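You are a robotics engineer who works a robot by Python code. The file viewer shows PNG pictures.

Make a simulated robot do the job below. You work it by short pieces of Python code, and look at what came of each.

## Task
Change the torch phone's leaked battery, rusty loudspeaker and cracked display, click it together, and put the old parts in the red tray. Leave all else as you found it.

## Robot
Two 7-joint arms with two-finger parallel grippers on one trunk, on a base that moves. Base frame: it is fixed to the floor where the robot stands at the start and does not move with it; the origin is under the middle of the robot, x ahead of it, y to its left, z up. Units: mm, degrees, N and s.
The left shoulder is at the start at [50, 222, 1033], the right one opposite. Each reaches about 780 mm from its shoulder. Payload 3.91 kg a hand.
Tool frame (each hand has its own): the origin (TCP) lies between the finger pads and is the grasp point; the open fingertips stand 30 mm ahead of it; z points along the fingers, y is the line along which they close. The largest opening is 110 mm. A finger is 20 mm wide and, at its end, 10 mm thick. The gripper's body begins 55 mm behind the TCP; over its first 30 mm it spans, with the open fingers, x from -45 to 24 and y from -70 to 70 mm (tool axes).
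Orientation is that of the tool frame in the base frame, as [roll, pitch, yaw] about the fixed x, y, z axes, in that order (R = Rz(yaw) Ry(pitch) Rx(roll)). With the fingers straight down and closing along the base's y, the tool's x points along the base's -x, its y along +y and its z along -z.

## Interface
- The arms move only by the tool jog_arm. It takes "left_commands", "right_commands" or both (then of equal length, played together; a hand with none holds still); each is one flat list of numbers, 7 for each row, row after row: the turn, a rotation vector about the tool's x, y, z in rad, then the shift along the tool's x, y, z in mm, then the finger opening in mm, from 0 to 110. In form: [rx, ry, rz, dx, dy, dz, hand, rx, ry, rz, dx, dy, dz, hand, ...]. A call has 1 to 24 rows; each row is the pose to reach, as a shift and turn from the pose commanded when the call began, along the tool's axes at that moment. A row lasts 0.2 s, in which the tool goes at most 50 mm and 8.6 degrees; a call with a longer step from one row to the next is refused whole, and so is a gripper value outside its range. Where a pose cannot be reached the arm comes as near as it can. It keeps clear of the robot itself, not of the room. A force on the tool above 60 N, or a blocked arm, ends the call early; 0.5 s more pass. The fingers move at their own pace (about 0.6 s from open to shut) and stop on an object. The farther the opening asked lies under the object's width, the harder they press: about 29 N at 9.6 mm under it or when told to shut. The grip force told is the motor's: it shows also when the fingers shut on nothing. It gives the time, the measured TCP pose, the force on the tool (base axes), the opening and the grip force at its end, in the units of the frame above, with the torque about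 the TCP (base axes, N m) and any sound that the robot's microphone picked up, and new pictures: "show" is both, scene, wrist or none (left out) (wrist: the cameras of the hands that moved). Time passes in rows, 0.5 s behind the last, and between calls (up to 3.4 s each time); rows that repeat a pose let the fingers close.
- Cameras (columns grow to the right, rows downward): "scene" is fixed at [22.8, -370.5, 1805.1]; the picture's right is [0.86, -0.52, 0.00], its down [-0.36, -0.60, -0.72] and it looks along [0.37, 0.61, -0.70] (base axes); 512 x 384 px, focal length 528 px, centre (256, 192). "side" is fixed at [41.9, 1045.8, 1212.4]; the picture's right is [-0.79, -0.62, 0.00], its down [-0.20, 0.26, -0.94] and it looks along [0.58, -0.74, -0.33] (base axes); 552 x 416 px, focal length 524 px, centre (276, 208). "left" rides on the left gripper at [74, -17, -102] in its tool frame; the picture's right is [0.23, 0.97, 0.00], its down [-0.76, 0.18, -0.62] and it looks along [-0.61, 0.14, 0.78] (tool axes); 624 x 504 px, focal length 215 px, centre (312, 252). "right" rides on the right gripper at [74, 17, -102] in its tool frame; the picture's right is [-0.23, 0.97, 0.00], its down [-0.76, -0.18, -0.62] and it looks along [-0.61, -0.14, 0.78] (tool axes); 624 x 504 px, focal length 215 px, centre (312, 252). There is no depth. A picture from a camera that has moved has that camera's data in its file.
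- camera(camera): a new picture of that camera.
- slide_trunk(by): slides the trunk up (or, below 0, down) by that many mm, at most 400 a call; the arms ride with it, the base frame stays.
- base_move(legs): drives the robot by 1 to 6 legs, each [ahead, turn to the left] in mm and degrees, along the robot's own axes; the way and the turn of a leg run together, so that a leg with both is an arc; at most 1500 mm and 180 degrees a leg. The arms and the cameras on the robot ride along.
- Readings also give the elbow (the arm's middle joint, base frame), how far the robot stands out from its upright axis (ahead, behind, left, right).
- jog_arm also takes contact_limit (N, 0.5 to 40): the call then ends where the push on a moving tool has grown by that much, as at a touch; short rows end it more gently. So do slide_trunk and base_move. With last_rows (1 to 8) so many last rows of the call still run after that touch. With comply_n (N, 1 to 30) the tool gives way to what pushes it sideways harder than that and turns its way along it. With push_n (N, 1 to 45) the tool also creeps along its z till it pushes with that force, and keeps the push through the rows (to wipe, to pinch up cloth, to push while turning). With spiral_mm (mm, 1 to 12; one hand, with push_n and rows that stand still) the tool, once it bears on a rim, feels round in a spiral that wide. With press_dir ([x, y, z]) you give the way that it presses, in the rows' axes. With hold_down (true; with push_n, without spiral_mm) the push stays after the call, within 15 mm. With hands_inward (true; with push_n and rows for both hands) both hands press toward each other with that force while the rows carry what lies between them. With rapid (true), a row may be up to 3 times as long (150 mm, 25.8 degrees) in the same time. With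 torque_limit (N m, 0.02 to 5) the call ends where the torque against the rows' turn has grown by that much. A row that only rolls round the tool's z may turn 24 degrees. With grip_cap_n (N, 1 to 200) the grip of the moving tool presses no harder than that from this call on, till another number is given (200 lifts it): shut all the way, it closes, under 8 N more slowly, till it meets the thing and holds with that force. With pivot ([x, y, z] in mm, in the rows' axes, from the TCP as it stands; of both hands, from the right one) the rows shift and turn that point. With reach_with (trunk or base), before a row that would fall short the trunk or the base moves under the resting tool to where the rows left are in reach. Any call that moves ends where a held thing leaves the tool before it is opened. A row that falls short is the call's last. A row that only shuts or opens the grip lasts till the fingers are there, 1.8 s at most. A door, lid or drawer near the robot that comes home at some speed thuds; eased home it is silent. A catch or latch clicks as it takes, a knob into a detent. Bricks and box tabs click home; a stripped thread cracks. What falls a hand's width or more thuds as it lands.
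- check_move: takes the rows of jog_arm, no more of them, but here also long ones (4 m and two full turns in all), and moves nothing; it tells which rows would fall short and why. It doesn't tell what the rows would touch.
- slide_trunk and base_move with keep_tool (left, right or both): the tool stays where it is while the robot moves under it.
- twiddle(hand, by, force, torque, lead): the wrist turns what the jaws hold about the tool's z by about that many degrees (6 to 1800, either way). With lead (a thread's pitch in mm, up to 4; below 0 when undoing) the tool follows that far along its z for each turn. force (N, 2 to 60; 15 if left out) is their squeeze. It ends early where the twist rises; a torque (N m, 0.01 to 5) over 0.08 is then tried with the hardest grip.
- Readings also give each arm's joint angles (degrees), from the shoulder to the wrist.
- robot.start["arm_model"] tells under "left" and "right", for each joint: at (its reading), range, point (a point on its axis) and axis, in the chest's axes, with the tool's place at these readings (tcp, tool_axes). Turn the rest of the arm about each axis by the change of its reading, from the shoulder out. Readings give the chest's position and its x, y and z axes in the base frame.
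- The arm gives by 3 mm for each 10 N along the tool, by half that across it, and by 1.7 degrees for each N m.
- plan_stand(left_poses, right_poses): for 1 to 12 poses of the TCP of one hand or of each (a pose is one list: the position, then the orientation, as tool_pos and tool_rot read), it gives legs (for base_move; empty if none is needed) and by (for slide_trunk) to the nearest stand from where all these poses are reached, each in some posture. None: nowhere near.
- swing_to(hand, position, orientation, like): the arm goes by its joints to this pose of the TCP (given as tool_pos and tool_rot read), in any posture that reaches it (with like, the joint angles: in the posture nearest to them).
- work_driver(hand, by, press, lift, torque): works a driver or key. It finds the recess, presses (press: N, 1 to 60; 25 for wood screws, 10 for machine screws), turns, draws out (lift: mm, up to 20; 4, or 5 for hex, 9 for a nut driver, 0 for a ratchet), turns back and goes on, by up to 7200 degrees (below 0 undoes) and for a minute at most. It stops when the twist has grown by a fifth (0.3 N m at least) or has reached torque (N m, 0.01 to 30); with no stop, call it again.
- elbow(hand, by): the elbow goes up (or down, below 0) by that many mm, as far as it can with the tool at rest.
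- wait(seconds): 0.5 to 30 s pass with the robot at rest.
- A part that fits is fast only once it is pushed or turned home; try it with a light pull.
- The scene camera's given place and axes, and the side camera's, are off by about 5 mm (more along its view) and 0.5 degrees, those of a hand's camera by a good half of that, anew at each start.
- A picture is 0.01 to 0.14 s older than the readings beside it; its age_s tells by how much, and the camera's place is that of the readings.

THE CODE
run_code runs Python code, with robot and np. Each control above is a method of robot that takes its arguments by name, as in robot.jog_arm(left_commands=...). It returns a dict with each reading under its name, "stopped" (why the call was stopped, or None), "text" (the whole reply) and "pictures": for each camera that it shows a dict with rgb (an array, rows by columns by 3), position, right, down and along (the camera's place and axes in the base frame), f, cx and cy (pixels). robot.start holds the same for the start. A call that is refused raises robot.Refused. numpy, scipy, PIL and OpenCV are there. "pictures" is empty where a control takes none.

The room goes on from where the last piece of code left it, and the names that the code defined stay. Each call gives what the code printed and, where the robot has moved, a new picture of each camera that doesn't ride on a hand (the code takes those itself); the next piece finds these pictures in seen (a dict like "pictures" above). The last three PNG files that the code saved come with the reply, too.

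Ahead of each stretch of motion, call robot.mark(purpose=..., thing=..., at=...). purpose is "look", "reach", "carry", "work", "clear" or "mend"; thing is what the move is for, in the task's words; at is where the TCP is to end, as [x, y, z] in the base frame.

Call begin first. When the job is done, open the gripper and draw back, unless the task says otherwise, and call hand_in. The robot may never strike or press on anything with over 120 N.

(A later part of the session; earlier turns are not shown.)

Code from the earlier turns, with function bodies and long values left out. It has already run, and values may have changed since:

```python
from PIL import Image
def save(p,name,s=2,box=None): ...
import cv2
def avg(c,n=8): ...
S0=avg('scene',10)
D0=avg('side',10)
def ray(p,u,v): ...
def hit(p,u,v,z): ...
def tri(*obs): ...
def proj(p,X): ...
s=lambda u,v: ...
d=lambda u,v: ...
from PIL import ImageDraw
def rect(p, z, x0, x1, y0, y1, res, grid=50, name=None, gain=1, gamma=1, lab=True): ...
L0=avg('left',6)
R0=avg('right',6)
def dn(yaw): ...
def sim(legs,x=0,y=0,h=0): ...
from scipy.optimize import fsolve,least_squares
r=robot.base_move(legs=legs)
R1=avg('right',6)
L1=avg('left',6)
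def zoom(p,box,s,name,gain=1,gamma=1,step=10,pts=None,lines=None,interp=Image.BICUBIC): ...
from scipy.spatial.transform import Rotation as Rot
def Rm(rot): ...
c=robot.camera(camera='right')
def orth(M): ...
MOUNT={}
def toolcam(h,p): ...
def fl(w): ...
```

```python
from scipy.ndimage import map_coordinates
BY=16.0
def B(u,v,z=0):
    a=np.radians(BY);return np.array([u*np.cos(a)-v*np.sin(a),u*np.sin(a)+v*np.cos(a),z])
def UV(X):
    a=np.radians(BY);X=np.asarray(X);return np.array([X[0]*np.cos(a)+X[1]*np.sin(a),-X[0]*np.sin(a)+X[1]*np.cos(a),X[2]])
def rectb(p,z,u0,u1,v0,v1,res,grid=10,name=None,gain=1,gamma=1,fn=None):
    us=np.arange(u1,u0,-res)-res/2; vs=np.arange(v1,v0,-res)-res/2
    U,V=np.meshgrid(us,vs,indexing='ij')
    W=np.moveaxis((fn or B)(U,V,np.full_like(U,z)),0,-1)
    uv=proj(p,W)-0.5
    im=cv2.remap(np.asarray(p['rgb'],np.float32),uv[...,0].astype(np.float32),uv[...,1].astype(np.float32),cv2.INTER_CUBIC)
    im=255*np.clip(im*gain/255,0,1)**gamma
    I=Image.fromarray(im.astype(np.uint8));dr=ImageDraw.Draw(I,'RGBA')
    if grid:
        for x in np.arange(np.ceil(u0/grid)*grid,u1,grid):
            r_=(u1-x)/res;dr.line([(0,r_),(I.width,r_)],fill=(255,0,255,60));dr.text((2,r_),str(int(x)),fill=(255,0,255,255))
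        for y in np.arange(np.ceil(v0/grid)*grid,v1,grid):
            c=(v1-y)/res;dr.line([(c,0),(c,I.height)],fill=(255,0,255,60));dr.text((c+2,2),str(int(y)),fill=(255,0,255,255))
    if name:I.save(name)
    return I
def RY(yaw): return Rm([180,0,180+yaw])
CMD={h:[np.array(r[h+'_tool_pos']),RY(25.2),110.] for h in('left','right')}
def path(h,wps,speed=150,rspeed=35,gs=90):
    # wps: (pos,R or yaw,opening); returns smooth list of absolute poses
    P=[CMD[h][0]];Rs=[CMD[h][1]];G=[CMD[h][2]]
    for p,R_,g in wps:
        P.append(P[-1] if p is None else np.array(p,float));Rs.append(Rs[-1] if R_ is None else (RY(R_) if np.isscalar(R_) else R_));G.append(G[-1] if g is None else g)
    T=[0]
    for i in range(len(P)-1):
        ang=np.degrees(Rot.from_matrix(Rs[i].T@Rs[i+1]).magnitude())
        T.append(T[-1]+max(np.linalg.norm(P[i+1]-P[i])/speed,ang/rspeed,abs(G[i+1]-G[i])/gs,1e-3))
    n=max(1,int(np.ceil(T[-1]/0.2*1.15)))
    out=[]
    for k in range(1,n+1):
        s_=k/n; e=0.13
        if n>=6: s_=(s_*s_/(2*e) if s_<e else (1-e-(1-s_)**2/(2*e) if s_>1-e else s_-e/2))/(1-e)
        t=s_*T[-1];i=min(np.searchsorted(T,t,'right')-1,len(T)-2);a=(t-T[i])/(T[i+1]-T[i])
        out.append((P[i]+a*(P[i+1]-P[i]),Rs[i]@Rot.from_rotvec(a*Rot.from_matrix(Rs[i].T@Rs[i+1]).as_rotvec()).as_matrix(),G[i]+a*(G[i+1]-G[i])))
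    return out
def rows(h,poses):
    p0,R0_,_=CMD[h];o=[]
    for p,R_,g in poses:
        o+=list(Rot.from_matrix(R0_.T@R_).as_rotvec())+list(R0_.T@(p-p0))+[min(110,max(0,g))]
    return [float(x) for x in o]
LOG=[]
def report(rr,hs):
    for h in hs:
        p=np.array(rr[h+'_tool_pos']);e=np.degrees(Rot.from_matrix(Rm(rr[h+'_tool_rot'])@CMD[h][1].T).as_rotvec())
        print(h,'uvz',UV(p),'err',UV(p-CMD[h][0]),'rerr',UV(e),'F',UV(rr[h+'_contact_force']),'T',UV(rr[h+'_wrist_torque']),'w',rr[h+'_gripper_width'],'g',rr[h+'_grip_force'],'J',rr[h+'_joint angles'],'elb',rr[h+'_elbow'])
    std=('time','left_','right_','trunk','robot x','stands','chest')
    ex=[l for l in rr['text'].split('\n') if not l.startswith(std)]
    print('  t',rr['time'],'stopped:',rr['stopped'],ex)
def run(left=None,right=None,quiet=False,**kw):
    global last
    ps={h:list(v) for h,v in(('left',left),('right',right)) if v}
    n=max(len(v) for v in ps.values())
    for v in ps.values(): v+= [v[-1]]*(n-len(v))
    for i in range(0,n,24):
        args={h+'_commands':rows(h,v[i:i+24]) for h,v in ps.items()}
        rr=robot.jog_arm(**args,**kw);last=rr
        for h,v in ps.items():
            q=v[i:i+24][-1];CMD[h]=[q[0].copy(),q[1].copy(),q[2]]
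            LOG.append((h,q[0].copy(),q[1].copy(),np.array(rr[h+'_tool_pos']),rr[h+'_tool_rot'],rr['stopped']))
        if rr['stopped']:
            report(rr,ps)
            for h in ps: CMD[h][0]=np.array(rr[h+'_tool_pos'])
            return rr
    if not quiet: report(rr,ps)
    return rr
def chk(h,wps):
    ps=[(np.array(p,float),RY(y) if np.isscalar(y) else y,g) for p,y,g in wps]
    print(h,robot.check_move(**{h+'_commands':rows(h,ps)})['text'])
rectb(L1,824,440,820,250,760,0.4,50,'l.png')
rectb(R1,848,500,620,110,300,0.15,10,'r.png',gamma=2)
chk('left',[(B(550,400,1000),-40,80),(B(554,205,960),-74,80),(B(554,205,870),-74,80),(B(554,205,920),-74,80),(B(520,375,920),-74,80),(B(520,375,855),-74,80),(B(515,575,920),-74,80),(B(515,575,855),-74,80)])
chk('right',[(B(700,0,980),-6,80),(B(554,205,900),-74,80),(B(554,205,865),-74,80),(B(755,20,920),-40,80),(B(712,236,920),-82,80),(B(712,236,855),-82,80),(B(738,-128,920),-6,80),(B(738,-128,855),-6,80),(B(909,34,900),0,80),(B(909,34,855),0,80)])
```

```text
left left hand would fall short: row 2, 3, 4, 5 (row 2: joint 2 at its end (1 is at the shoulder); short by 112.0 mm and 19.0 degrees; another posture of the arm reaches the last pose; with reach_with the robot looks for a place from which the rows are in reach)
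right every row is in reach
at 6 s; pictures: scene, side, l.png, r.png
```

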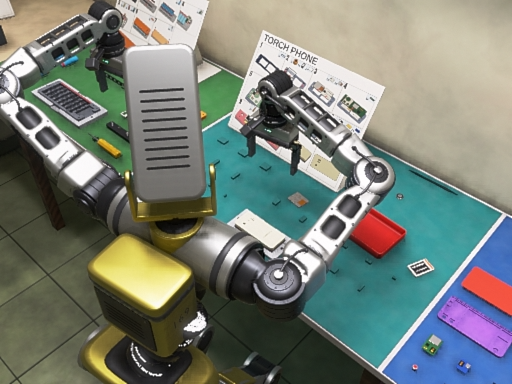

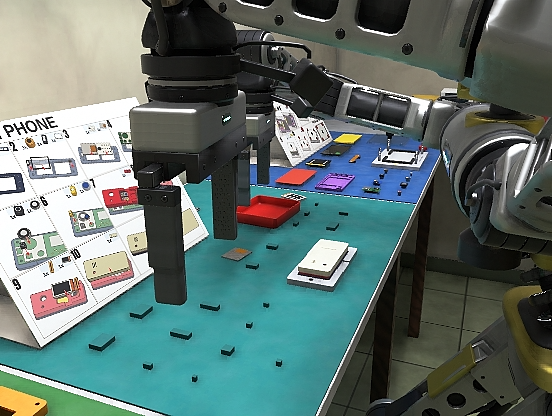

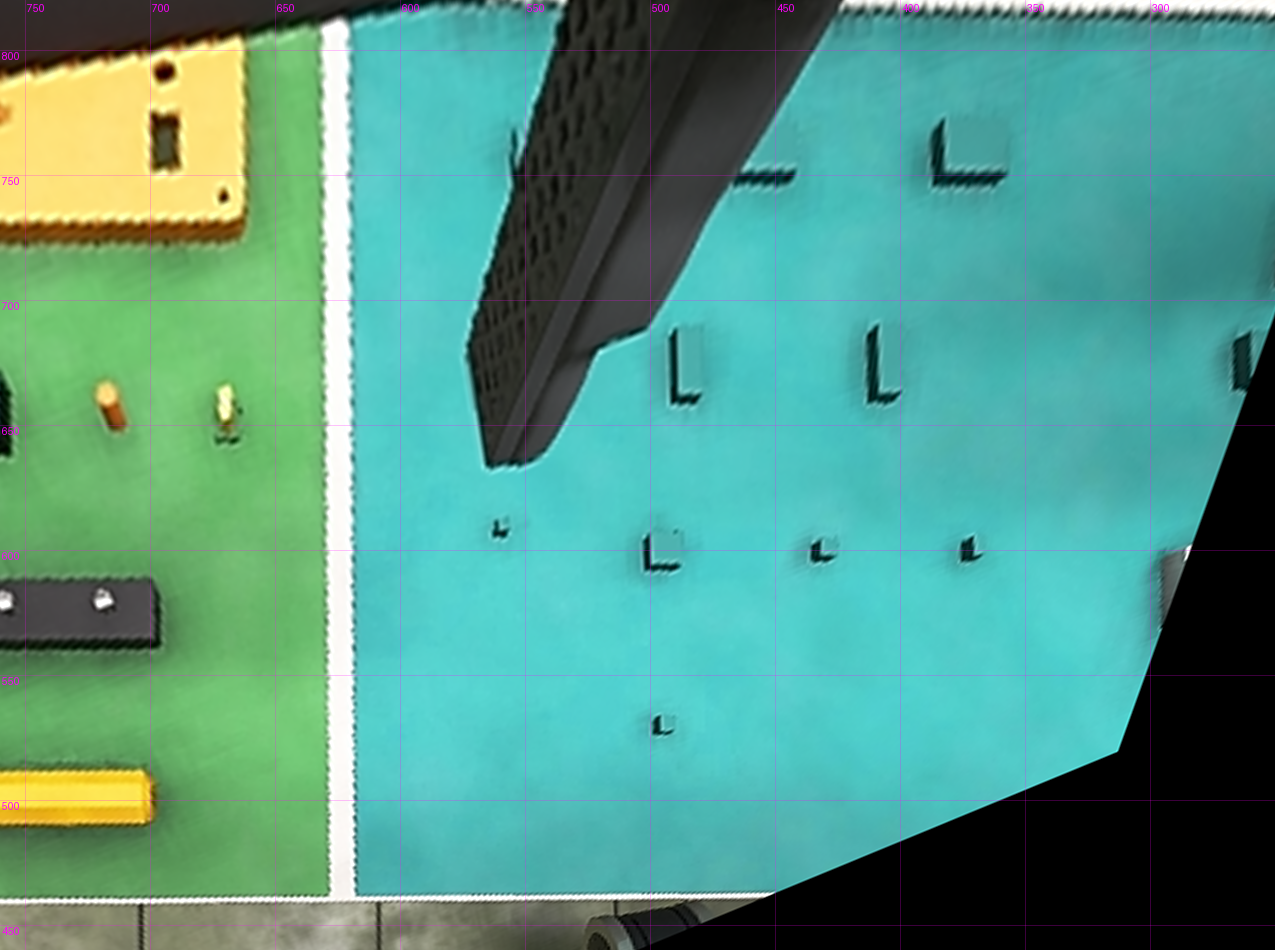

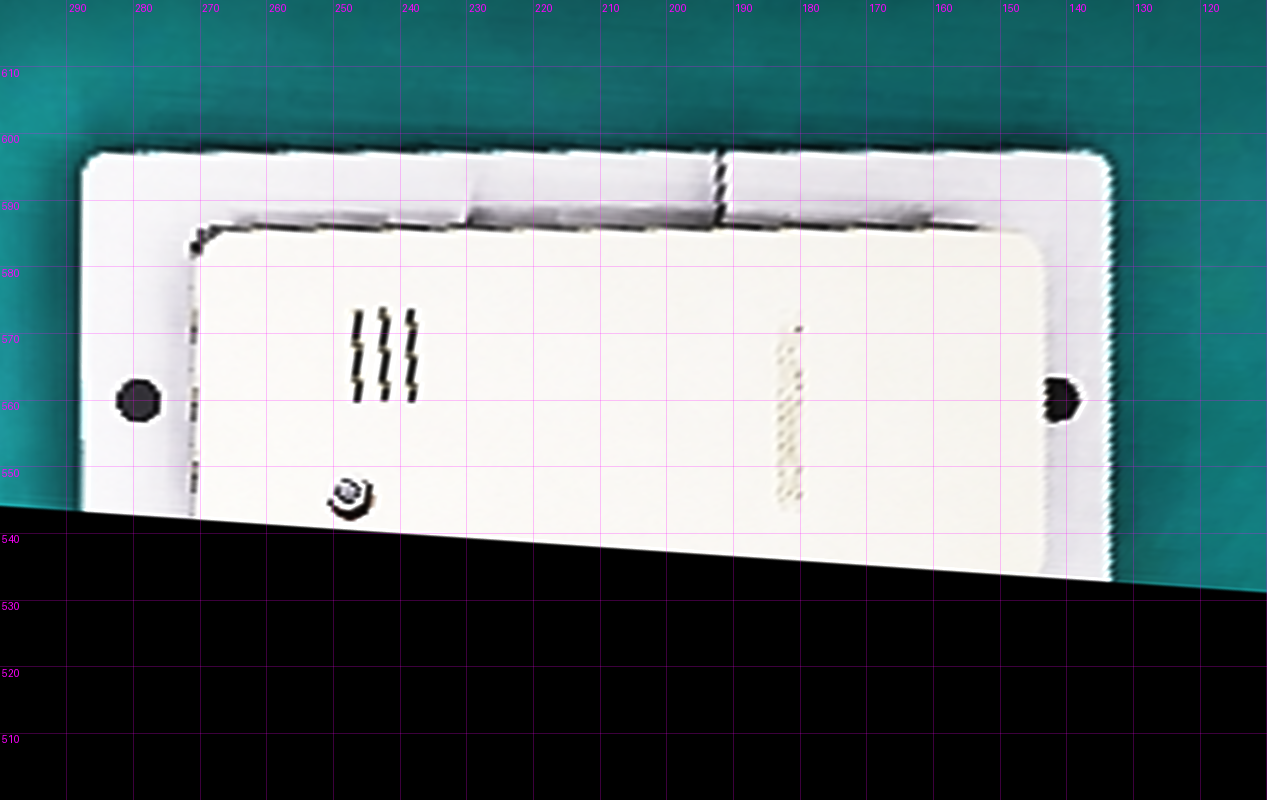

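```python
AM=robot.start['arm_model']
CH=np.array([207.1,253.6,1033.2]);CR=Rot.from_euler('z',25.25,degrees=True).as_matrix()
def fk(h,q):
    m=AM[h];R_=np.eye(3);t=np.zeros(3);pts=[]
    for i in range(7):
        p=np.array(m['point'][i]);a=np.array(m['axis'][i]);pts.append(CH+CR@(R_@p+t))
        Ri=Rot.from_rotvec(a/np.linalg.norm(a)*np.radians(q[i]-m['at'][i])).as_matrix()
        t=t+R_@(p-Ri@p);R_=R_@Ri
    return CH+CR@(R_@np.array(m['tcp'])+t),CR@R_@np.array(m['tool_axes']).T,pts
def ik(h,p,R_,q0,ez=None):
    lo,hi=np.array(AM[h]['range']).T
    def f(q):
        a,b,pts=fk(h,q);e=[*(a-p),*(Rot.from_matrix(b@R_.T).as_rotvec()*300),*(0.002*(q-q0))]
        if ez is not None:e.append(0.1*(pts[3][2]-ez))
        return e
    s_=least_squares(f,np.clip(q0,lo+1,hi-1),bounds=(lo,hi));return s_.x,np.linalg.norm(s_.fun[:6])
print(fk('left',r['left_joint angles'])[0],fk('right',r['right_joint angles'])[0])
rng=np.random.default_rng(0)
for name,p in [('phone',B(560,207,960)),('phonelow',B(560,207,870)),('A',B(520,380,855)),('B',B(520,580,855))]:
  for ez in (1000,1080,1160):
    sols=[]
    for k in range(8):
        lo,hi=np.array(AM['left']['range']).T
        q,e=ik('left',p,RY(-74),rng.uniform(lo,hi),ez)
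        if e<1 and not any(np.abs(q-s_).max()<8 for s_ in sols): sols.append(q);print(name,ez,q.round(0),UV(fk('left',q)[2][3]).round(0))
```

```text
[ 322.38  786.85 1063.08] [566.15 437.97 989.93]
phone 1000 [  87.    4.  -64.  111.  -83.  115. -172.] [ 576.  467. 1026.]
phone 1080 [  98.    9.  -74.  111.  104. -103.    6.] [ 568.  487. 1080.]
phone 1160 [115.  11. -89. 111. 115. -86.  -0.] [ 540.  495. 1160.]
phonelow 1000 [  83.    9.  -79.  115.   88. -102.    6.] [ 569.  489. 1000.]
phonelow 1080 [ 99.  10. -92. 115.  98. -85.   5.] [ 566.  495. 1080.]
phonelow 1160 [ 116.    8. -107.  115.  110.  -68.    1.] [ 545.  477. 1160.]
A 1000 [ 80.  49. -76. 140. -90.  99. 170.] [ 452.  657. 1000.]
A 1000 [ 80.  49. -76. 140.  90. -99. -10.] [ 452.  657. 1000.]
A 1080 [ 104.   50. -102.  140.  -85.   83.  170.] [ 449.  658. 1080.]
A 1080 [-66. 132.  68. 140.  98. -76. -11.] [ 446.  651. 1114.]
A 1160 [ 126.   43. -125.  140.  -78.   66.  167.] [ 441.  633. 1160.]
A 1160 [-54. 137.  55. 140. -78.  66. 167.] [ 441.  633. 1160.]
A 1160 [ 126.   43. -125.  140.  102.  -66.  -13.] [ 441.  633. 1160.]
B 1000 [ 18.  83. -12. 129.  89. -99. -59.] [ 266.  710. 1000.]
B 1000 [ 18.  83. -12. 129. -92.  99. 121.] [ 266.  710. 1000.]
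B 1000 [-66.  92.  68. 129. -88.  91. 121.] [ 263.  712. 1038.]
B 1080 [-10.  99.   8. 129. -84.  83. 120.] [ 264.  708. 1080.]
B 1160 [ -8. 116.  -3. 129. -75.  65. 117.] [ 276.  684. 1160.]
B 1160 [ -8. 116.  -3. 129. 105. -65. -63.] [ 276.  684. 1160.]
B 1160 [133. -23. 131. 129.  67.  52.  -2.] [ 510.  347. 1214.]
at 6 s; pictures: none, as the robot has not moved
```

```python
VIEWS={}
def snap(h,name,n=5):
    p=avg(h,n);p['hand']=h;p['cmd']=(CMD[h][0].copy(),CMD[h][1].copy());p['meas']=(np.array(last[h+'_tool_pos']),Rm(last[h+'_tool_rot']));p['w']=last[h+'_gripper_width'];p['raw']=(p['position'].copy(),np.stack([p['right'],p['down'],p['along']],1));VIEWS[name]=p;return p
for nm,p,h,rd in [('R0',R0,'right',robot.start),('R1',R1,'right',r),('L0',L0,'left',robot.start),('L1',L1,'left',r)]:
    p['hand']=h;p['meas']=p['cmd']=(np.array(rd[h+'_tool_pos']),Rm(rd[h+'_tool_rot']));p['w']=110.;p['raw']=(p['position'].copy(),np.stack([p['right'],p['down'],p['along']],1));VIEWS[nm]=p
CMD['right'][0]=np.array([565.3,438.1,989.8]);CMD['right'][1]=RY(25.2)
q1,_=ik('left',B(560,207,960),RY(-74),np.array([105,10,-82,111,108,-96,3.]),1110)
for a in np.linspace(0,1,6):
    x,R_,pts=fk('left',np.array(r['left_joint angles'])*(1-a)+a*q1);print(UV(x),R_[:,2],UV(pts[3]))
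robot.mark(purpose='clear',thing='room over the torch phone',at=B(745,-20,975).tolist())
run(right=path('right',[(B(745,-20,975),-74,50)],speed=200,rspeed=40))
R2=snap('right','R2');save(R2,'r.png',2)
```

```text
[ 526.77  667.51 1063.08] [ 0. -0. -1.] [ 245.52  667.52 1186.15]
[529.39 661.91 984.95] [ 0.18 -0.28 -0.94] [ 236.32  705.56 1076.76]
[583.48 573.22 939.15] [ 0.21 -0.51 -0.84] [305.23 708.33 989.55]
[625.03 433.96 948.49] [ 0.09 -0.58 -0.81] [417.28 672.08 967.6 ]
[609.83 295.09 971.8 ] [-0.04 -0.41 -0.91] [ 517.32  597.65 1018.16]
[560. 207. 960.] [-0. -0. -1.] [ 559.91  492.98 1110.  ]
right uvz [744.04 -19.54 975.3 ] err [-0.96  0.46  0.3 ] rerr [-0.  -0.3 -0. ] F [-1.04  0.72 -0.4 ] T [-0.01  0.01  0.02] w 49.5 g 0.1 J [108.3, 56.3, -88.9, 98.5, -77.5, 104.3, -36.9] elb [605.1, -66.7, 1088.3]
  t 10.0 stopped: None ["right joints allow a turn about the tool's z of: [210.0, -130.0]"]
at 10 s; pictures: scene, side, r.png
```

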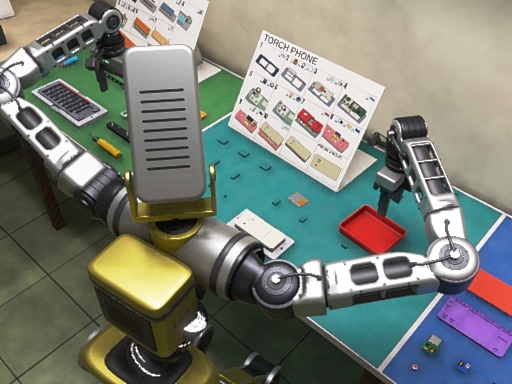

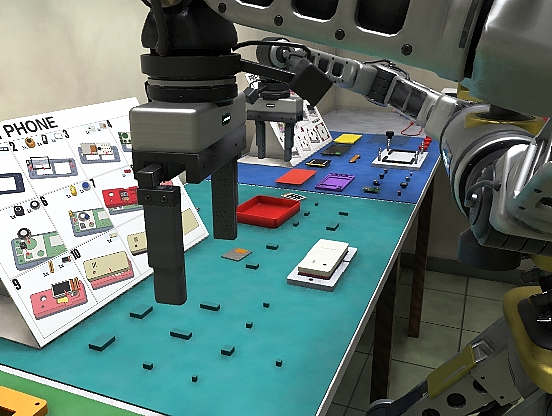

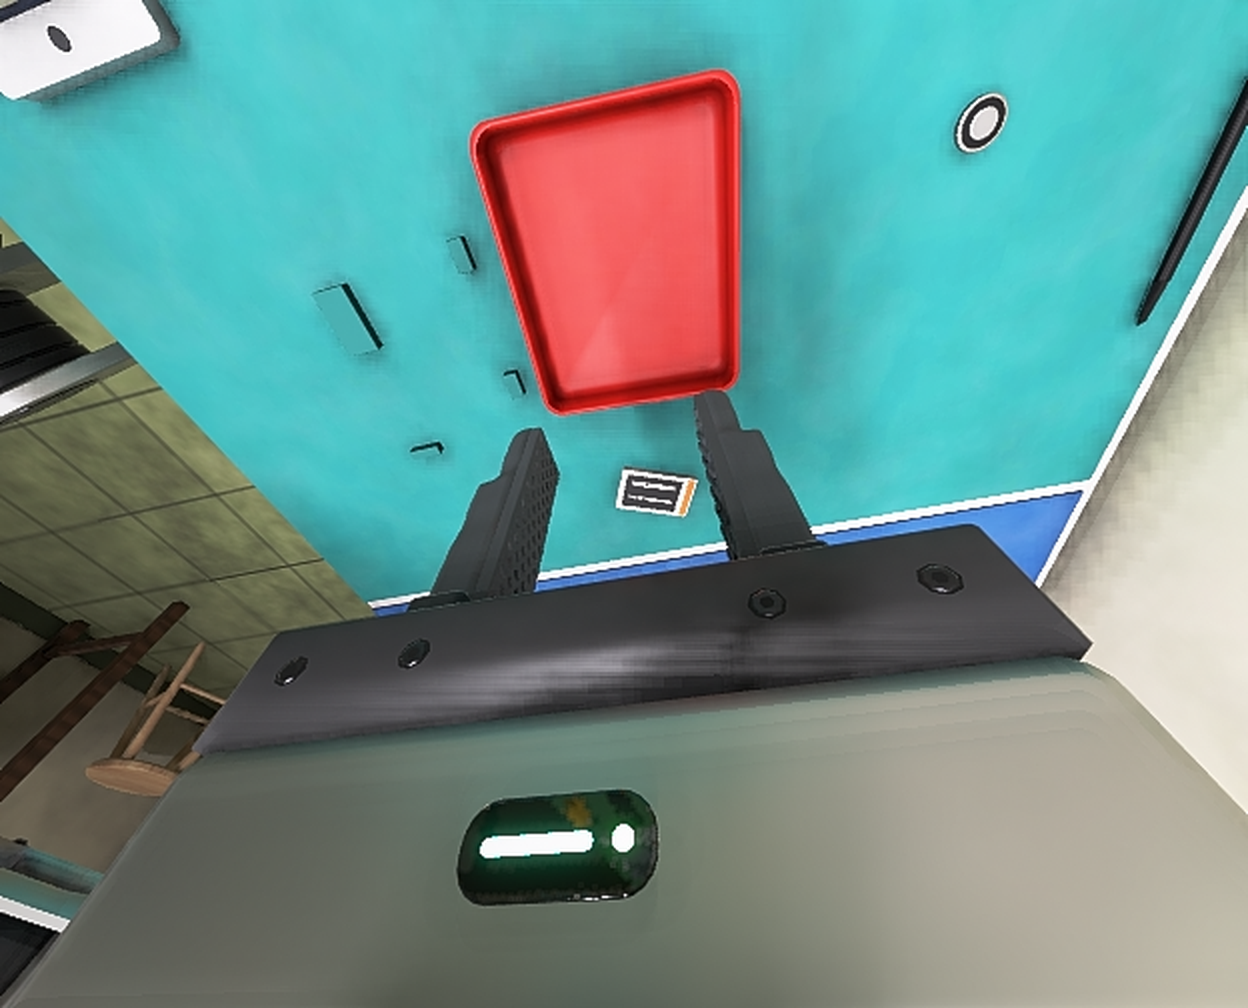

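```python
tgt=B(559,207,960)
robot.mark(purpose='reach',thing='back cover of the torch phone',at=tgt.tolist())
last=robot.swing_to(hand='left',position=tgt.tolist(),orientation=[180,0,106],like=q1.tolist())
CMD['left']=[tgt,RY(-74),110.];report(last,['left'])
L2=snap('left','L2');save(L2,'l.png',2)
```

```text
left uvz [559.24 207.07 958.7 ] err [ 0.24  0.07 -1.3 ] rerr [0.1 0.1 0.2] F [ 0.29 -0.08 -0.3 ] T [-0.01  0.01 -0.01] w 110.1 g 0.0 J [102.7, 10.1, -78.3, 111.0, 106.9, -98.2, 4.4] elb [402.9, 628.3, 1103.3]
  t 14.1 stopped: None []
at 14 s; pictures: scene, side, l.png
```

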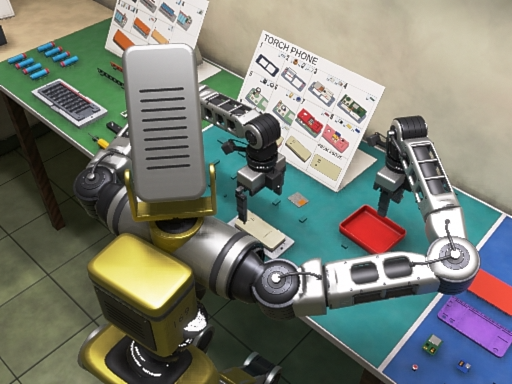

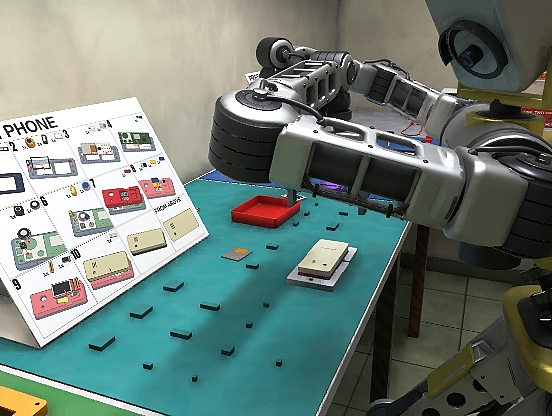

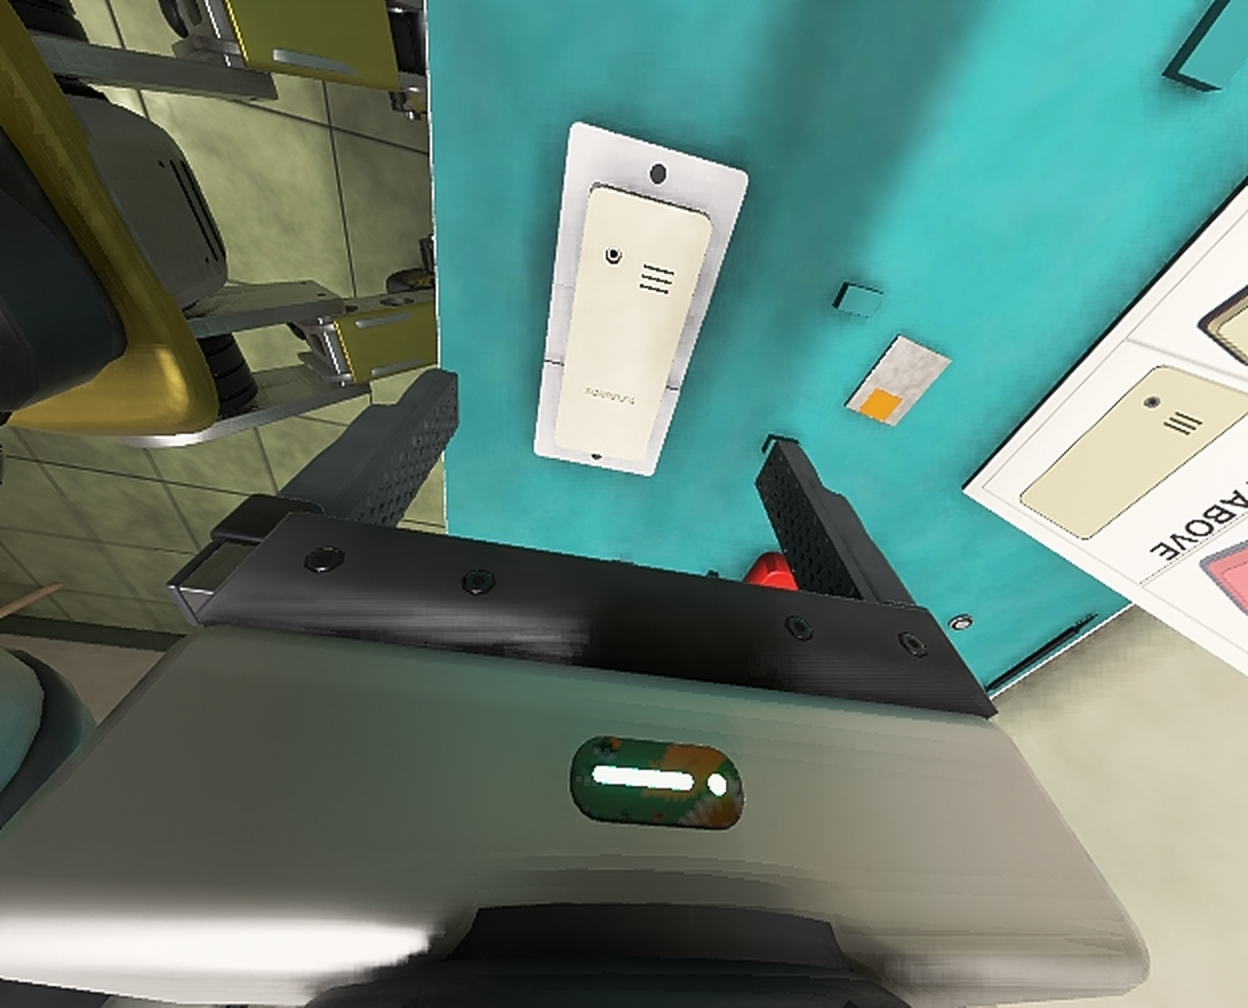

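```python
run(left=path('left',[(B(559,207,895),None,66)],speed=70))
L3=snap('left','L3');zoom(L3,(200,0,460,290),5,'l.png',gamma=1.5)
zoom(L2,(240,40,500,260),5,'l2.png',gamma=1.5)
D1=avg('side',6);zoom(D1,(270,200,380,300),10,'d.png')
```

```text
left uvz [557.59 206.4  895.1 ] err [-1.41 -0.6   0.1 ] rerr [0.1 0.1 0.2] F [0.15 0.16 0.1 ] T [0.01 0.03 0.01] w 65.9 g 0.1 J [96.2, 10.5, -85.0, 114.8, 98.2, -93.0, 5.7] elb [409.6, 631.6, 1066.3]
  t 15.8 stopped: None ["left joints allow a turn about the tool's z of: [170.0, -170.0]"]
at 16 s; pictures: scene, side, l.png, l2.png, d.png
```

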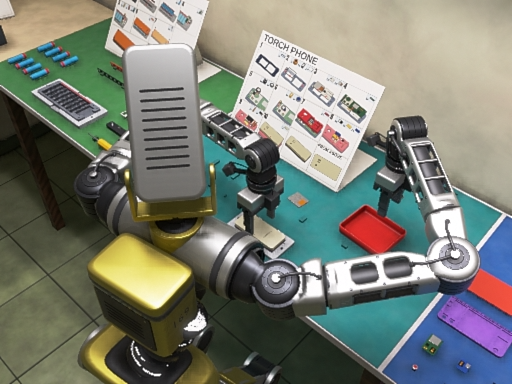

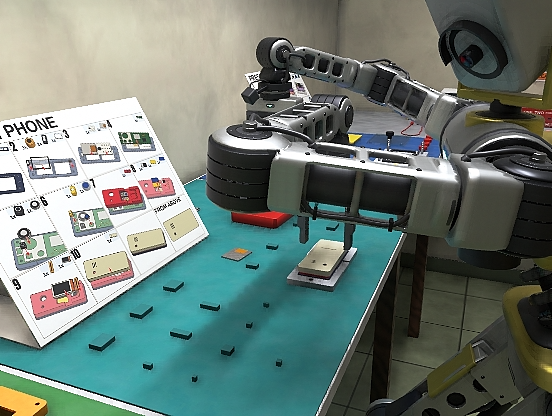

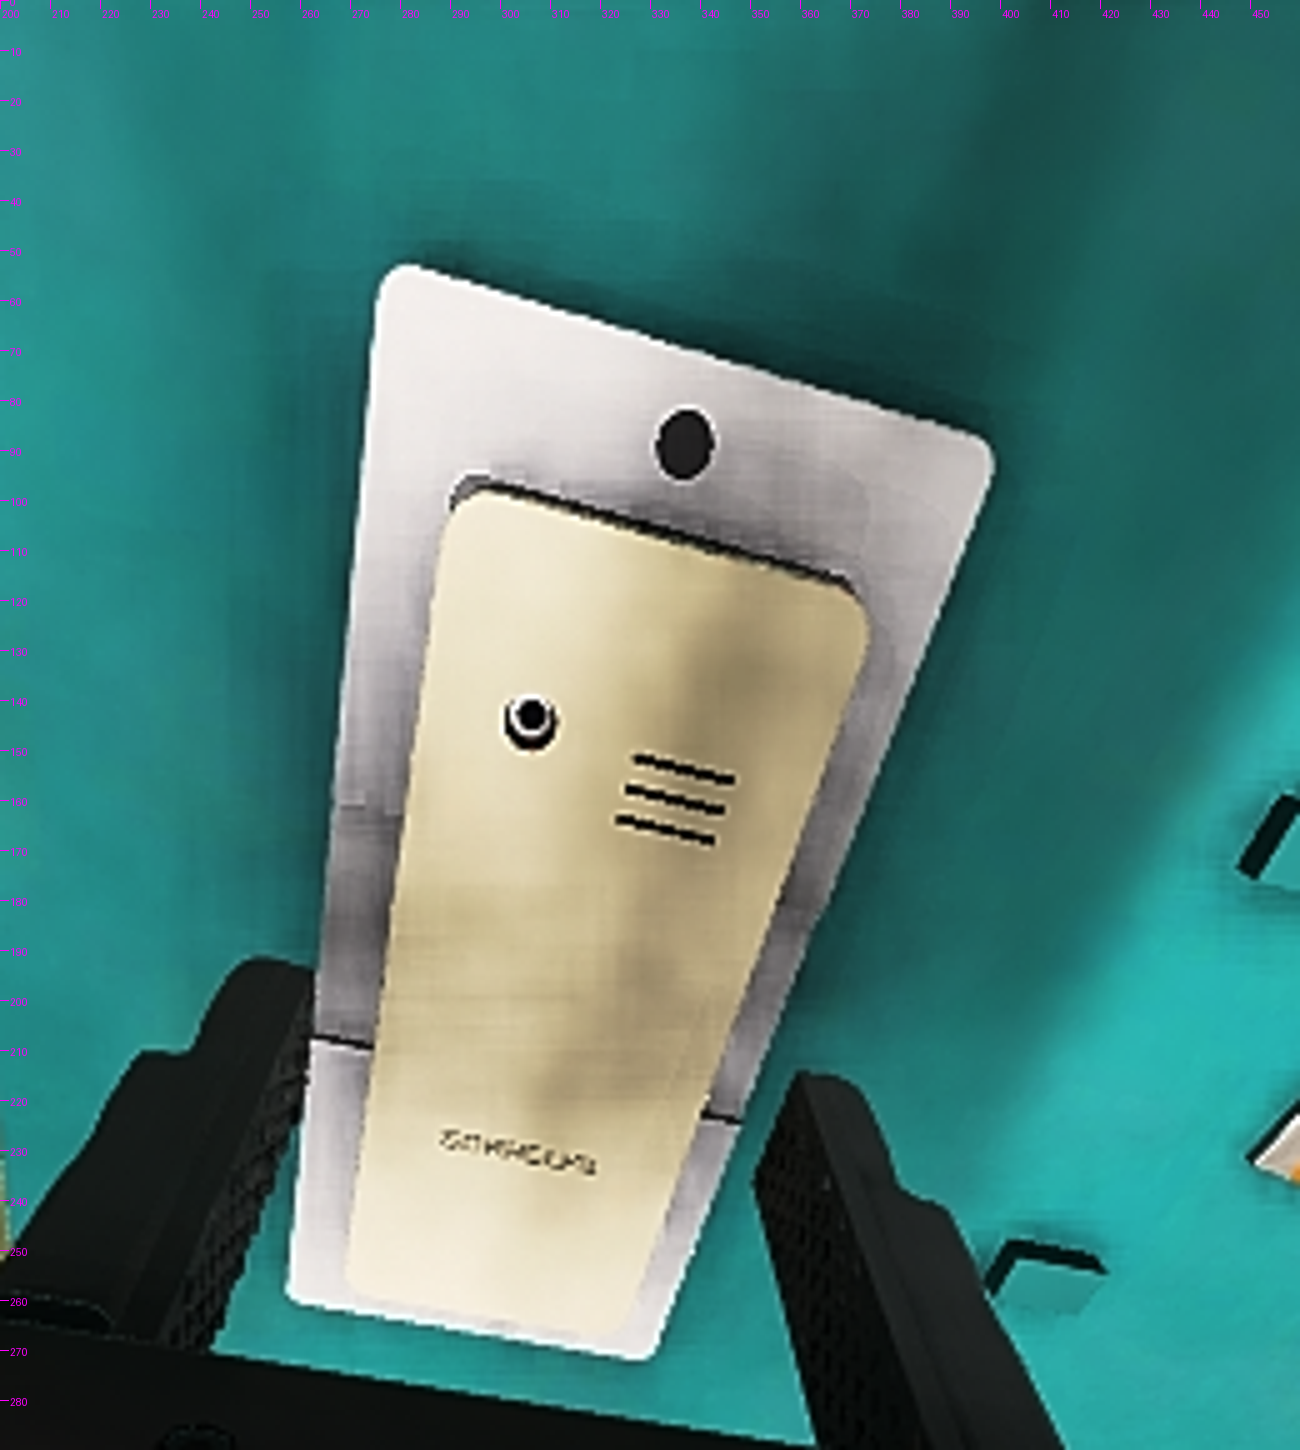

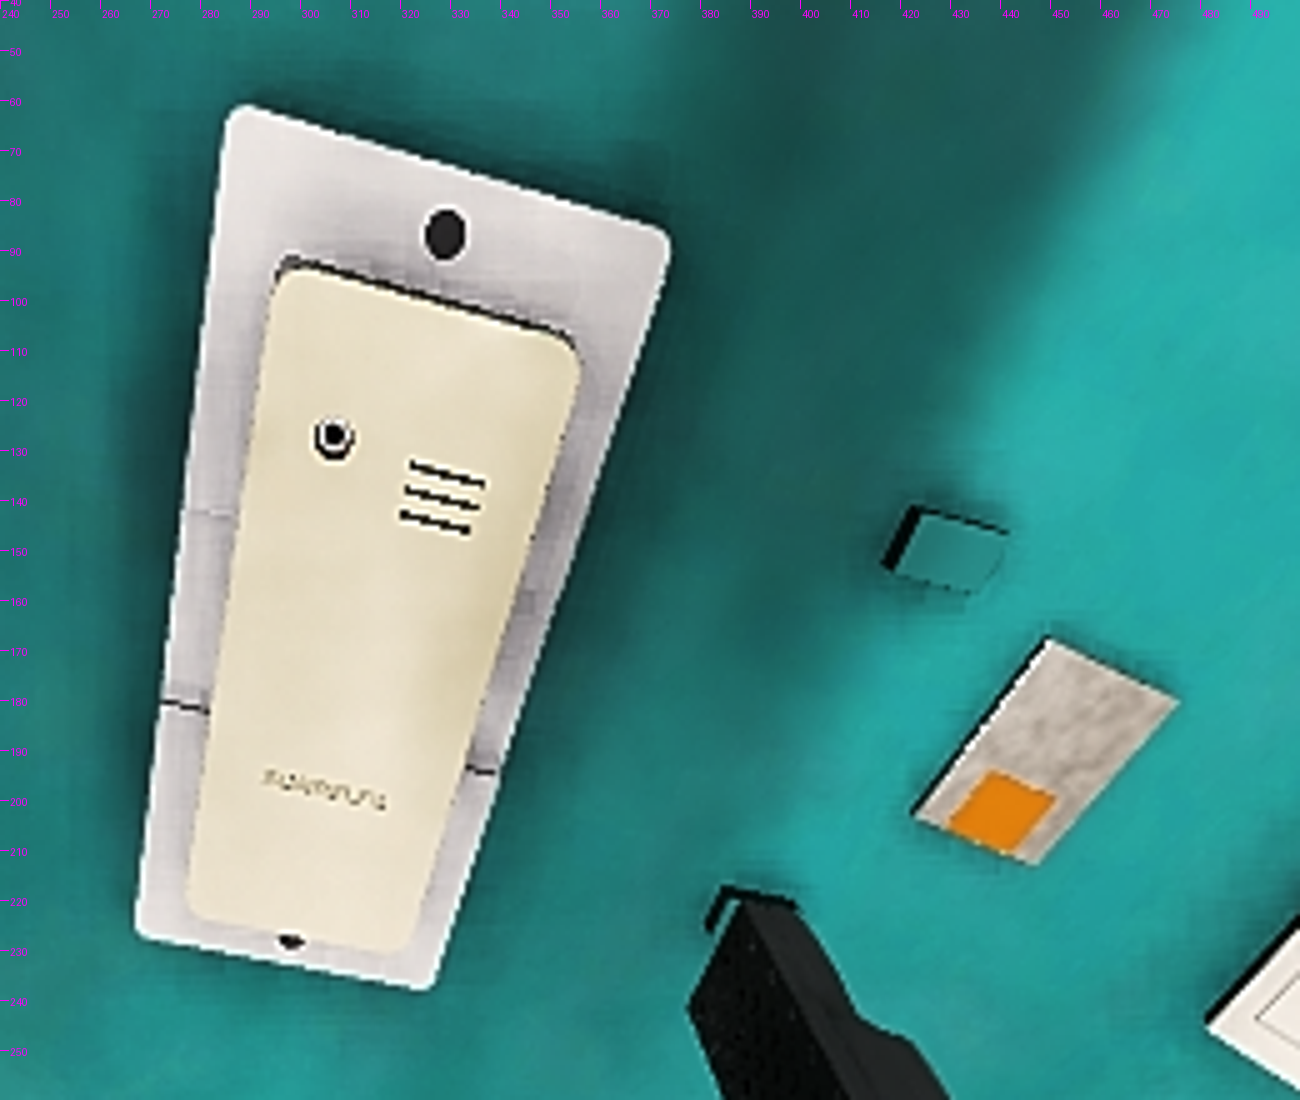

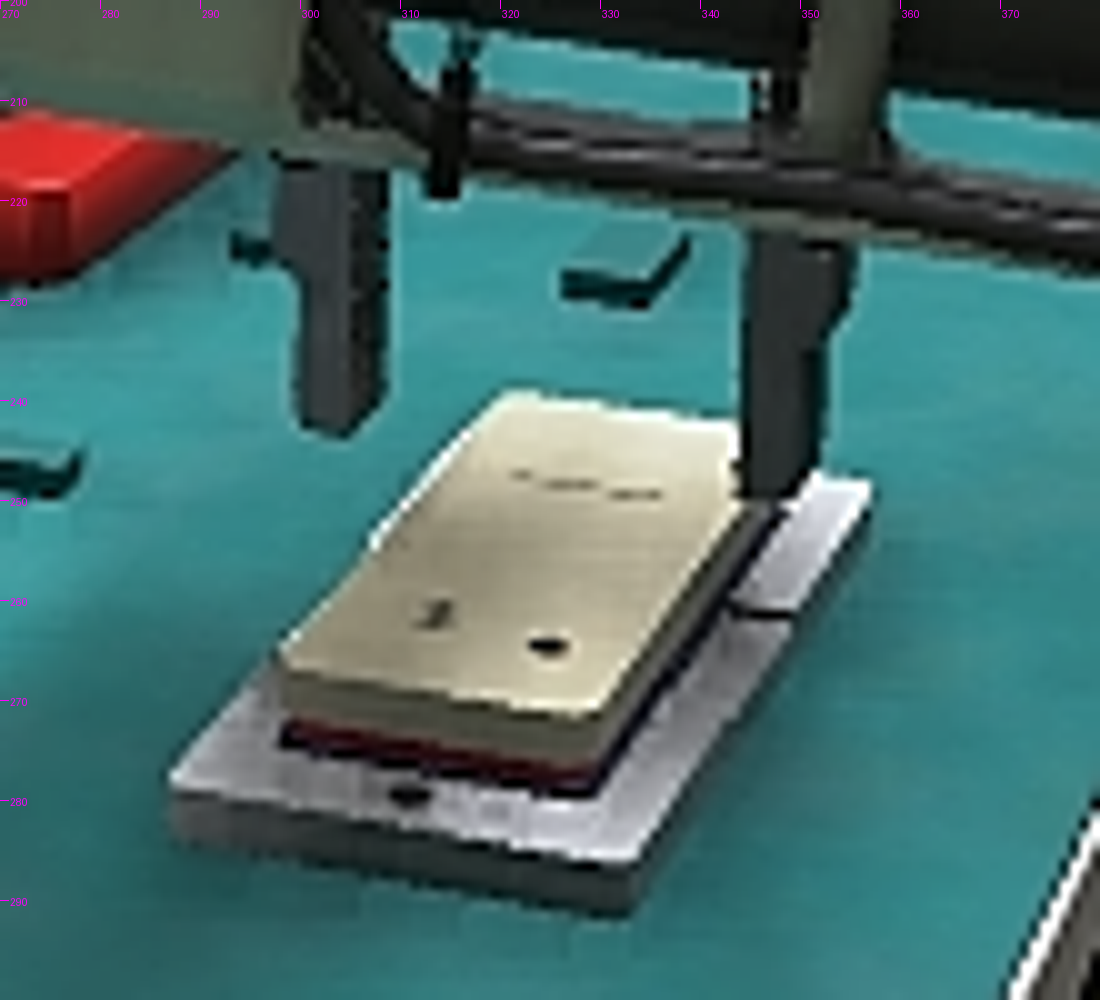

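```python
PAR={};PRI={}
def par(n,v,sd):
    v=np.atleast_1d(np.array(v,float));PAR[n]=v.copy();PRI[n]=(v.copy(),np.broadcast_to(np.array(sd,float),v.shape).copy())
for h in('left','right'): par('m_'+h,np.zeros(6),[4,4,4,.35,.35,.35])
par('fing',[10,30,0],[.4,.01,.2])
for nm,p in[('S0',S0),('D0',D0)]:
    p['hand']=None;p['raw']=(p['position'].copy(),orth(np.stack([p['right'],p['down'],p['along']],1)));VIEWS[nm]=p;par('v_'+nm,np.zeros(6),[8,8,8,.5,.5,.5])
def rv(a): return cv2.Rodrigues(np.radians(np.asarray(a,float)))[0]
def addview(nm,sp=.45,sr=.1,usecmd=True):
    p=VIEWS[nm];t,M=MOUNT[p['hand']]
    Rc=p['raw'][1]@M.T;pc=p['raw'][0]-p['meas'][1]@t
    wc=0.45 if usecmd else 0
    p['T']=((wc*p['cmd'][0]+.4*p['meas'][0]+.15*pc)/(wc+.55),orth(wc*p['cmd'][1]+.4*p['meas'][1]+.15*Rc))
    par('v_'+nm,np.zeros(6),[sp]*3+[sr]*3)
for nm in['R0','R1','R2','L0','L1','L2','L3']: addview(nm,.6 if nm[1] in '01' else .45)
def toolpose(nm,Q=None):
    Q=Q or PAR;p=VIEWS[nm];e=Q['v_'+nm];return p['T'][0]+e[:3],rv(e[3:])@p['T'][1]
def campose(nm,Q=None,tool=False):
    Q=Q or PAR;p=VIEWS[nm]
    if p['hand'] is None:
        e=Q['v_'+nm];return p['raw'][0]+e[:3],rv(e[3:])@p['raw'][1]
    t,M=MOUNT[p['hand']];m=Q['m_'+p['hand']];t=t+m[:3];M=rv(m[3:])@M
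    if tool:return t,M
    a,R_=toolpose(nm,Q);return a+R_@t,R_@M
def cam(nm,tool=False):
    t,M=campose(nm,None,tool);q=dict(VIEWS[nm]);q.update(position=t,right=M[:,0],down=M[:,1],along=M[:,2]);return q
def pj(nm,X,Q=None,tool=False,cp=None):
    t,M=cp or campose(nm,Q,tool);p=VIEWS[nm];Y=(np.asarray(X,float)-t)@M
    return np.stack([p['cx']+p['f']*Y[...,0]/Y[...,2],p['cy']+p['f']*Y[...,1]/Y[...,2]],-1)
BR=rv([0,0,BY])
# rectangle objects: [u,v,z,yaw,half_u,half_v]; local point in units of half sizes (+ offsets in mm)
def RP(o,a,b,da=0,db=0,dz=0):
    def f(Q):
        q=Q[o];c,s_=np.cos(np.radians(q[3])),np.sin(np.radians(q[3]));x=a*q[4]+da;y=b*q[5]+db
        return BR@np.array([q[0]+c*x-s_*y,q[1]+s_*x+c*y,q[2]+dz])
    return f
OBS={}
def edgepts(img,A,Bb,rad=3,pol=0,ch=None,step=1.0):
    L=np.linalg.norm(Bb-A);d_=(Bb-A)/L;n=np.array([d_[1],-d_[0]]);ts=np.arange(0,L+1e-6,step);ss=np.arange(-rad-1,rad+1.01,.25)
    G=A+ts[:,None,None]*d_+ss[None,:,None]*n-0.5
    ok=(G[...,0].min(1)>0)&(G[...,1].min(1)>0)&(G[...,0].max(1)<img.shape[1]-1)&(G[...,1].max(1)<img.shape[0]-1)
    I=np.stack([map_coordinates(img[...,c],[G[...,1],G[...,0]],order=1,mode='nearest') for c in range(3)],-1)
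    if ch is not None: I=(I@np.array(ch,float))[...,None]
    g=I[:,4:]-I[:,:-4];sm=ss[2:-2]
    g=np.linalg.norm(g,axis=-1) if pol==0 else np.clip(pol*g.sum(-1),0,None)
    out=[]
    for i in np.where(ok)[0]:
        k=g[i].argmax()
        if k<2 or k>len(sm)-3 or g[i,k]<6:continue
        sl=slice(max(0,k-4),k+5);w=np.clip(g[i,sl]-.4*g[i,k],0,None)
        out.append(A+ts[i]*d_+n*(w@sm[sl])/w.sum())
    out=np.array(out)
    if len(out)<4:return None
    t=(out-A)@d_;s_=(out-A)@n;keep=np.abs(s_-np.median(s_))<max(1.2,rad*.6)
    for it in range(3):
        if keep.sum()<4:return None
        c=np.polyfit(t[keep],s_[keep],1);e=s_-np.polyval(c,t);keep=np.abs(e)<max(.55,2*np.median(np.abs(e)))
    if keep.sum()<max(4,.4*ok.sum()):return None
    t0,t1=np.percentile(t[keep],[15,85])
    return np.array([A+x*d_+np.polyval(c,x)*n for x in(t0,t1)])
def edge(nm,key,fa,fb,rad=3,pol=0,ch=None,tool=False,sd=.25):
    # normal points to the left of A->B in the picture
    A,Bb=pj(nm,[fa(PAR),fb(PAR)],tool=tool);pts=edgepts(VIEWS[nm]['rgb'],A,Bb,rad,pol,ch)
    if pts is None: OBS.pop((nm,key),None);return False
    OBS[(nm,key)]=('e',nm,fa,fb,pts,sd,tool);return True
def point(nm,key,fa,uv,sd=.4,tool=False): OBS[(nm,key)]=('p',nm,fa,None,np.array(uv,float),sd,tool)
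def resid(Q,obs):
    o=[];cps={}
    for k,nm,fa,fb,pts,sd,tool in obs:
        if (nm,tool) not in cps: cps[(nm,tool)]=campose(nm,Q,tool)
        cp=cps[(nm,tool)]
        if k=='p': o.append((pj(nm,fa(Q),cp=cp)-pts)/sd)
        else:
            A,Bb=pj(nm,[fa(Q),fb(Q)],cp=cp);d_=(Bb-A)/np.linalg.norm(Bb-A);o.append((pts-A)@np.array([d_[1],-d_[0]])/sd)
    return o
def solve(free=None,views=None,show=None,bad=3):
    keys=[k for k in OBS if views is None or k[0] in views];obs=[OBS[k] for k in keys]
    if free is None: free=[n for n in PAR if not n.startswith('v_') or any(k[0]==n[2:] for k in keys)]
    idx=np.cumsum([0]+[len(PAR[n]) for n in free])
    def un(x):
        Q=dict(PAR);Q.update({n:x[idx[i]:idx[i+1]] for i,n in enumerate(free)});return Q
    m=np.concatenate([PRI[n][0] for n in free]);sd=np.concatenate([PRI[n][1] for n in free])
    def f(x):
        e=np.concatenate(resid(un(x),obs));e=np.sign(e)*np.sqrt(2*4*(np.sqrt(1+e*e/4)-1))
        return np.concatenate([e,(x-m)/sd])
    x=np.concatenate([PAR[n] for n in free])
    for it in range(12):
        f0=f(x);J=np.stack([(f(x+1e-3*np.eye(len(x))[i])-f0)/1e-3 for i in range(len(x))],1);dx=np.linalg.lstsq(J,-f0,rcond=None)[0]
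        a=1
        while a>.05 and (f(x+a*dx)**2).sum()>(f0**2).sum():a/=2
        x=x+a*dx
        if np.abs(a*dx).max()<.01:break
    C=np.sqrt(np.diag(np.linalg.inv(J.T@J)));PAR.update({n:v.copy() for n,v in un(x).items()})
    e=resid(PAR,obs);print('rms',np.sqrt(np.mean(np.concatenate(e)**2)).round(2),'n',len(e),[(k,np.round(v*OBS[k][5],1).tolist()) for k,v in zip(keys,e) if np.abs(v).max()>bad])
    for i,n in enumerate(free):
        if show is None or n in show: print(' ',n,PAR[n],'+-',C[idx[i]:idx[i+1]])
def fingers(nm,rad=4,w=None,which='abc',sides=(1,-1)):
    w=w or VIEWS[nm]['w']
    for s_ in sides:
        F=lambda x,dy,dz,s_=s_:(lambda Q:np.array([x*Q['fing'][0],s_*(w/2+dy+Q['fing'][2]),Q['fing'][1]+dz]))
        if 'a' in which: edge(nm,'fa%d'%s_,F(.8,0,0),F(-.8,0,0),rad,tool=True)
        if 'b' in which: edge(nm,'fb%d'%s_,F(-1,0,-3),F(-1,0,-35),rad,tool=True)
        if 'c' in which: edge(nm,'fc%d'%s_,F(1,1,0),F(1,6.5,0),rad,tool=True,sd=.4)
def rectedges(nm,o,sides='nflr',rad=3,m=5,rng_=None,**kw):
    # n: near (-u), f: far (+u), l: left (+v), r: right (-v)
    for s_ in sides:
        a,b=(rng_ or {}).get(s_,(-1,1));ma=m if a==-1 else 0;mb=-m if b==1 else 0
        if s_ in'nf': k=-1 if s_=='n' else 1;fa,fb=RP(o,k,a,0,ma),RP(o,k,b,0,mb)
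        else: k=1 if s_=='l' else -1;fa,fb=RP(o,a,k,ma,0),RP(o,b,k,mb,0)
        edge(nm,o+s_,fa,fb,rad,**kw)
def outline(o,dz=0): return [RP(o,a,b,dz=dz)(PAR) for a,b in[(-1,-1),(-1,1),(1,1),(1,-1),(-1,-1)]]
for it in range(2):
    for nm in['L0','L1','L2','R0','R1','R2']: fingers(nm,6 if it==0 else 2)
    solve(free=['m_left','m_right','fing'])
zoom(cam('L2',True),(180,170,460,290),5,'l.png',gamma=0.6,lines=fl(110))
zoom(cam('R2',True),(170,170,460,310),5,'r.png',gamma=0.6,lines=fl(49.5))
zoom(cam('L3',True),(180,170,460,290),5,'l3.png',gamma=0.6,lines=fl(66))
```

```text
rms 4.64 n 36 [(('L2', 'fc1'), [1.9, 1.7]), (('R0', 'fa-1'), [5.6, 7.8])]
  m_left [ 0.2   1.89 -2.32 -0.01 -0.16  0.35] +- [0.54 0.54 0.45 0.15 0.25 0.12]
  m_right [-3.63  1.19  3.29  0.39  0.29  0.15] +- [0.56 0.43 0.47 0.13 0.27 0.1 ]
  fing [ 9.7  30.    0.43] +- [0.06 0.01 0.1 ]
rms 0.91 n 36 [(('L2', 'fc1'), [1.7, 1.8])]
  m_left [-0.06  1.69 -2.33 -0.06 -0.09  0.31] +- [0.56 0.57 0.45 0.16 0.25 0.12]
  m_right [-3.69  0.88  3.54  0.27  0.26  0.11] +- [0.54 0.42 0.45 0.13 0.26 0.1 ]
  fing [ 9.78 30.    0.41] +- [0.06 0.01 0.1 ]
at 16 s; pictures: l.png, r.png, l3.png
```

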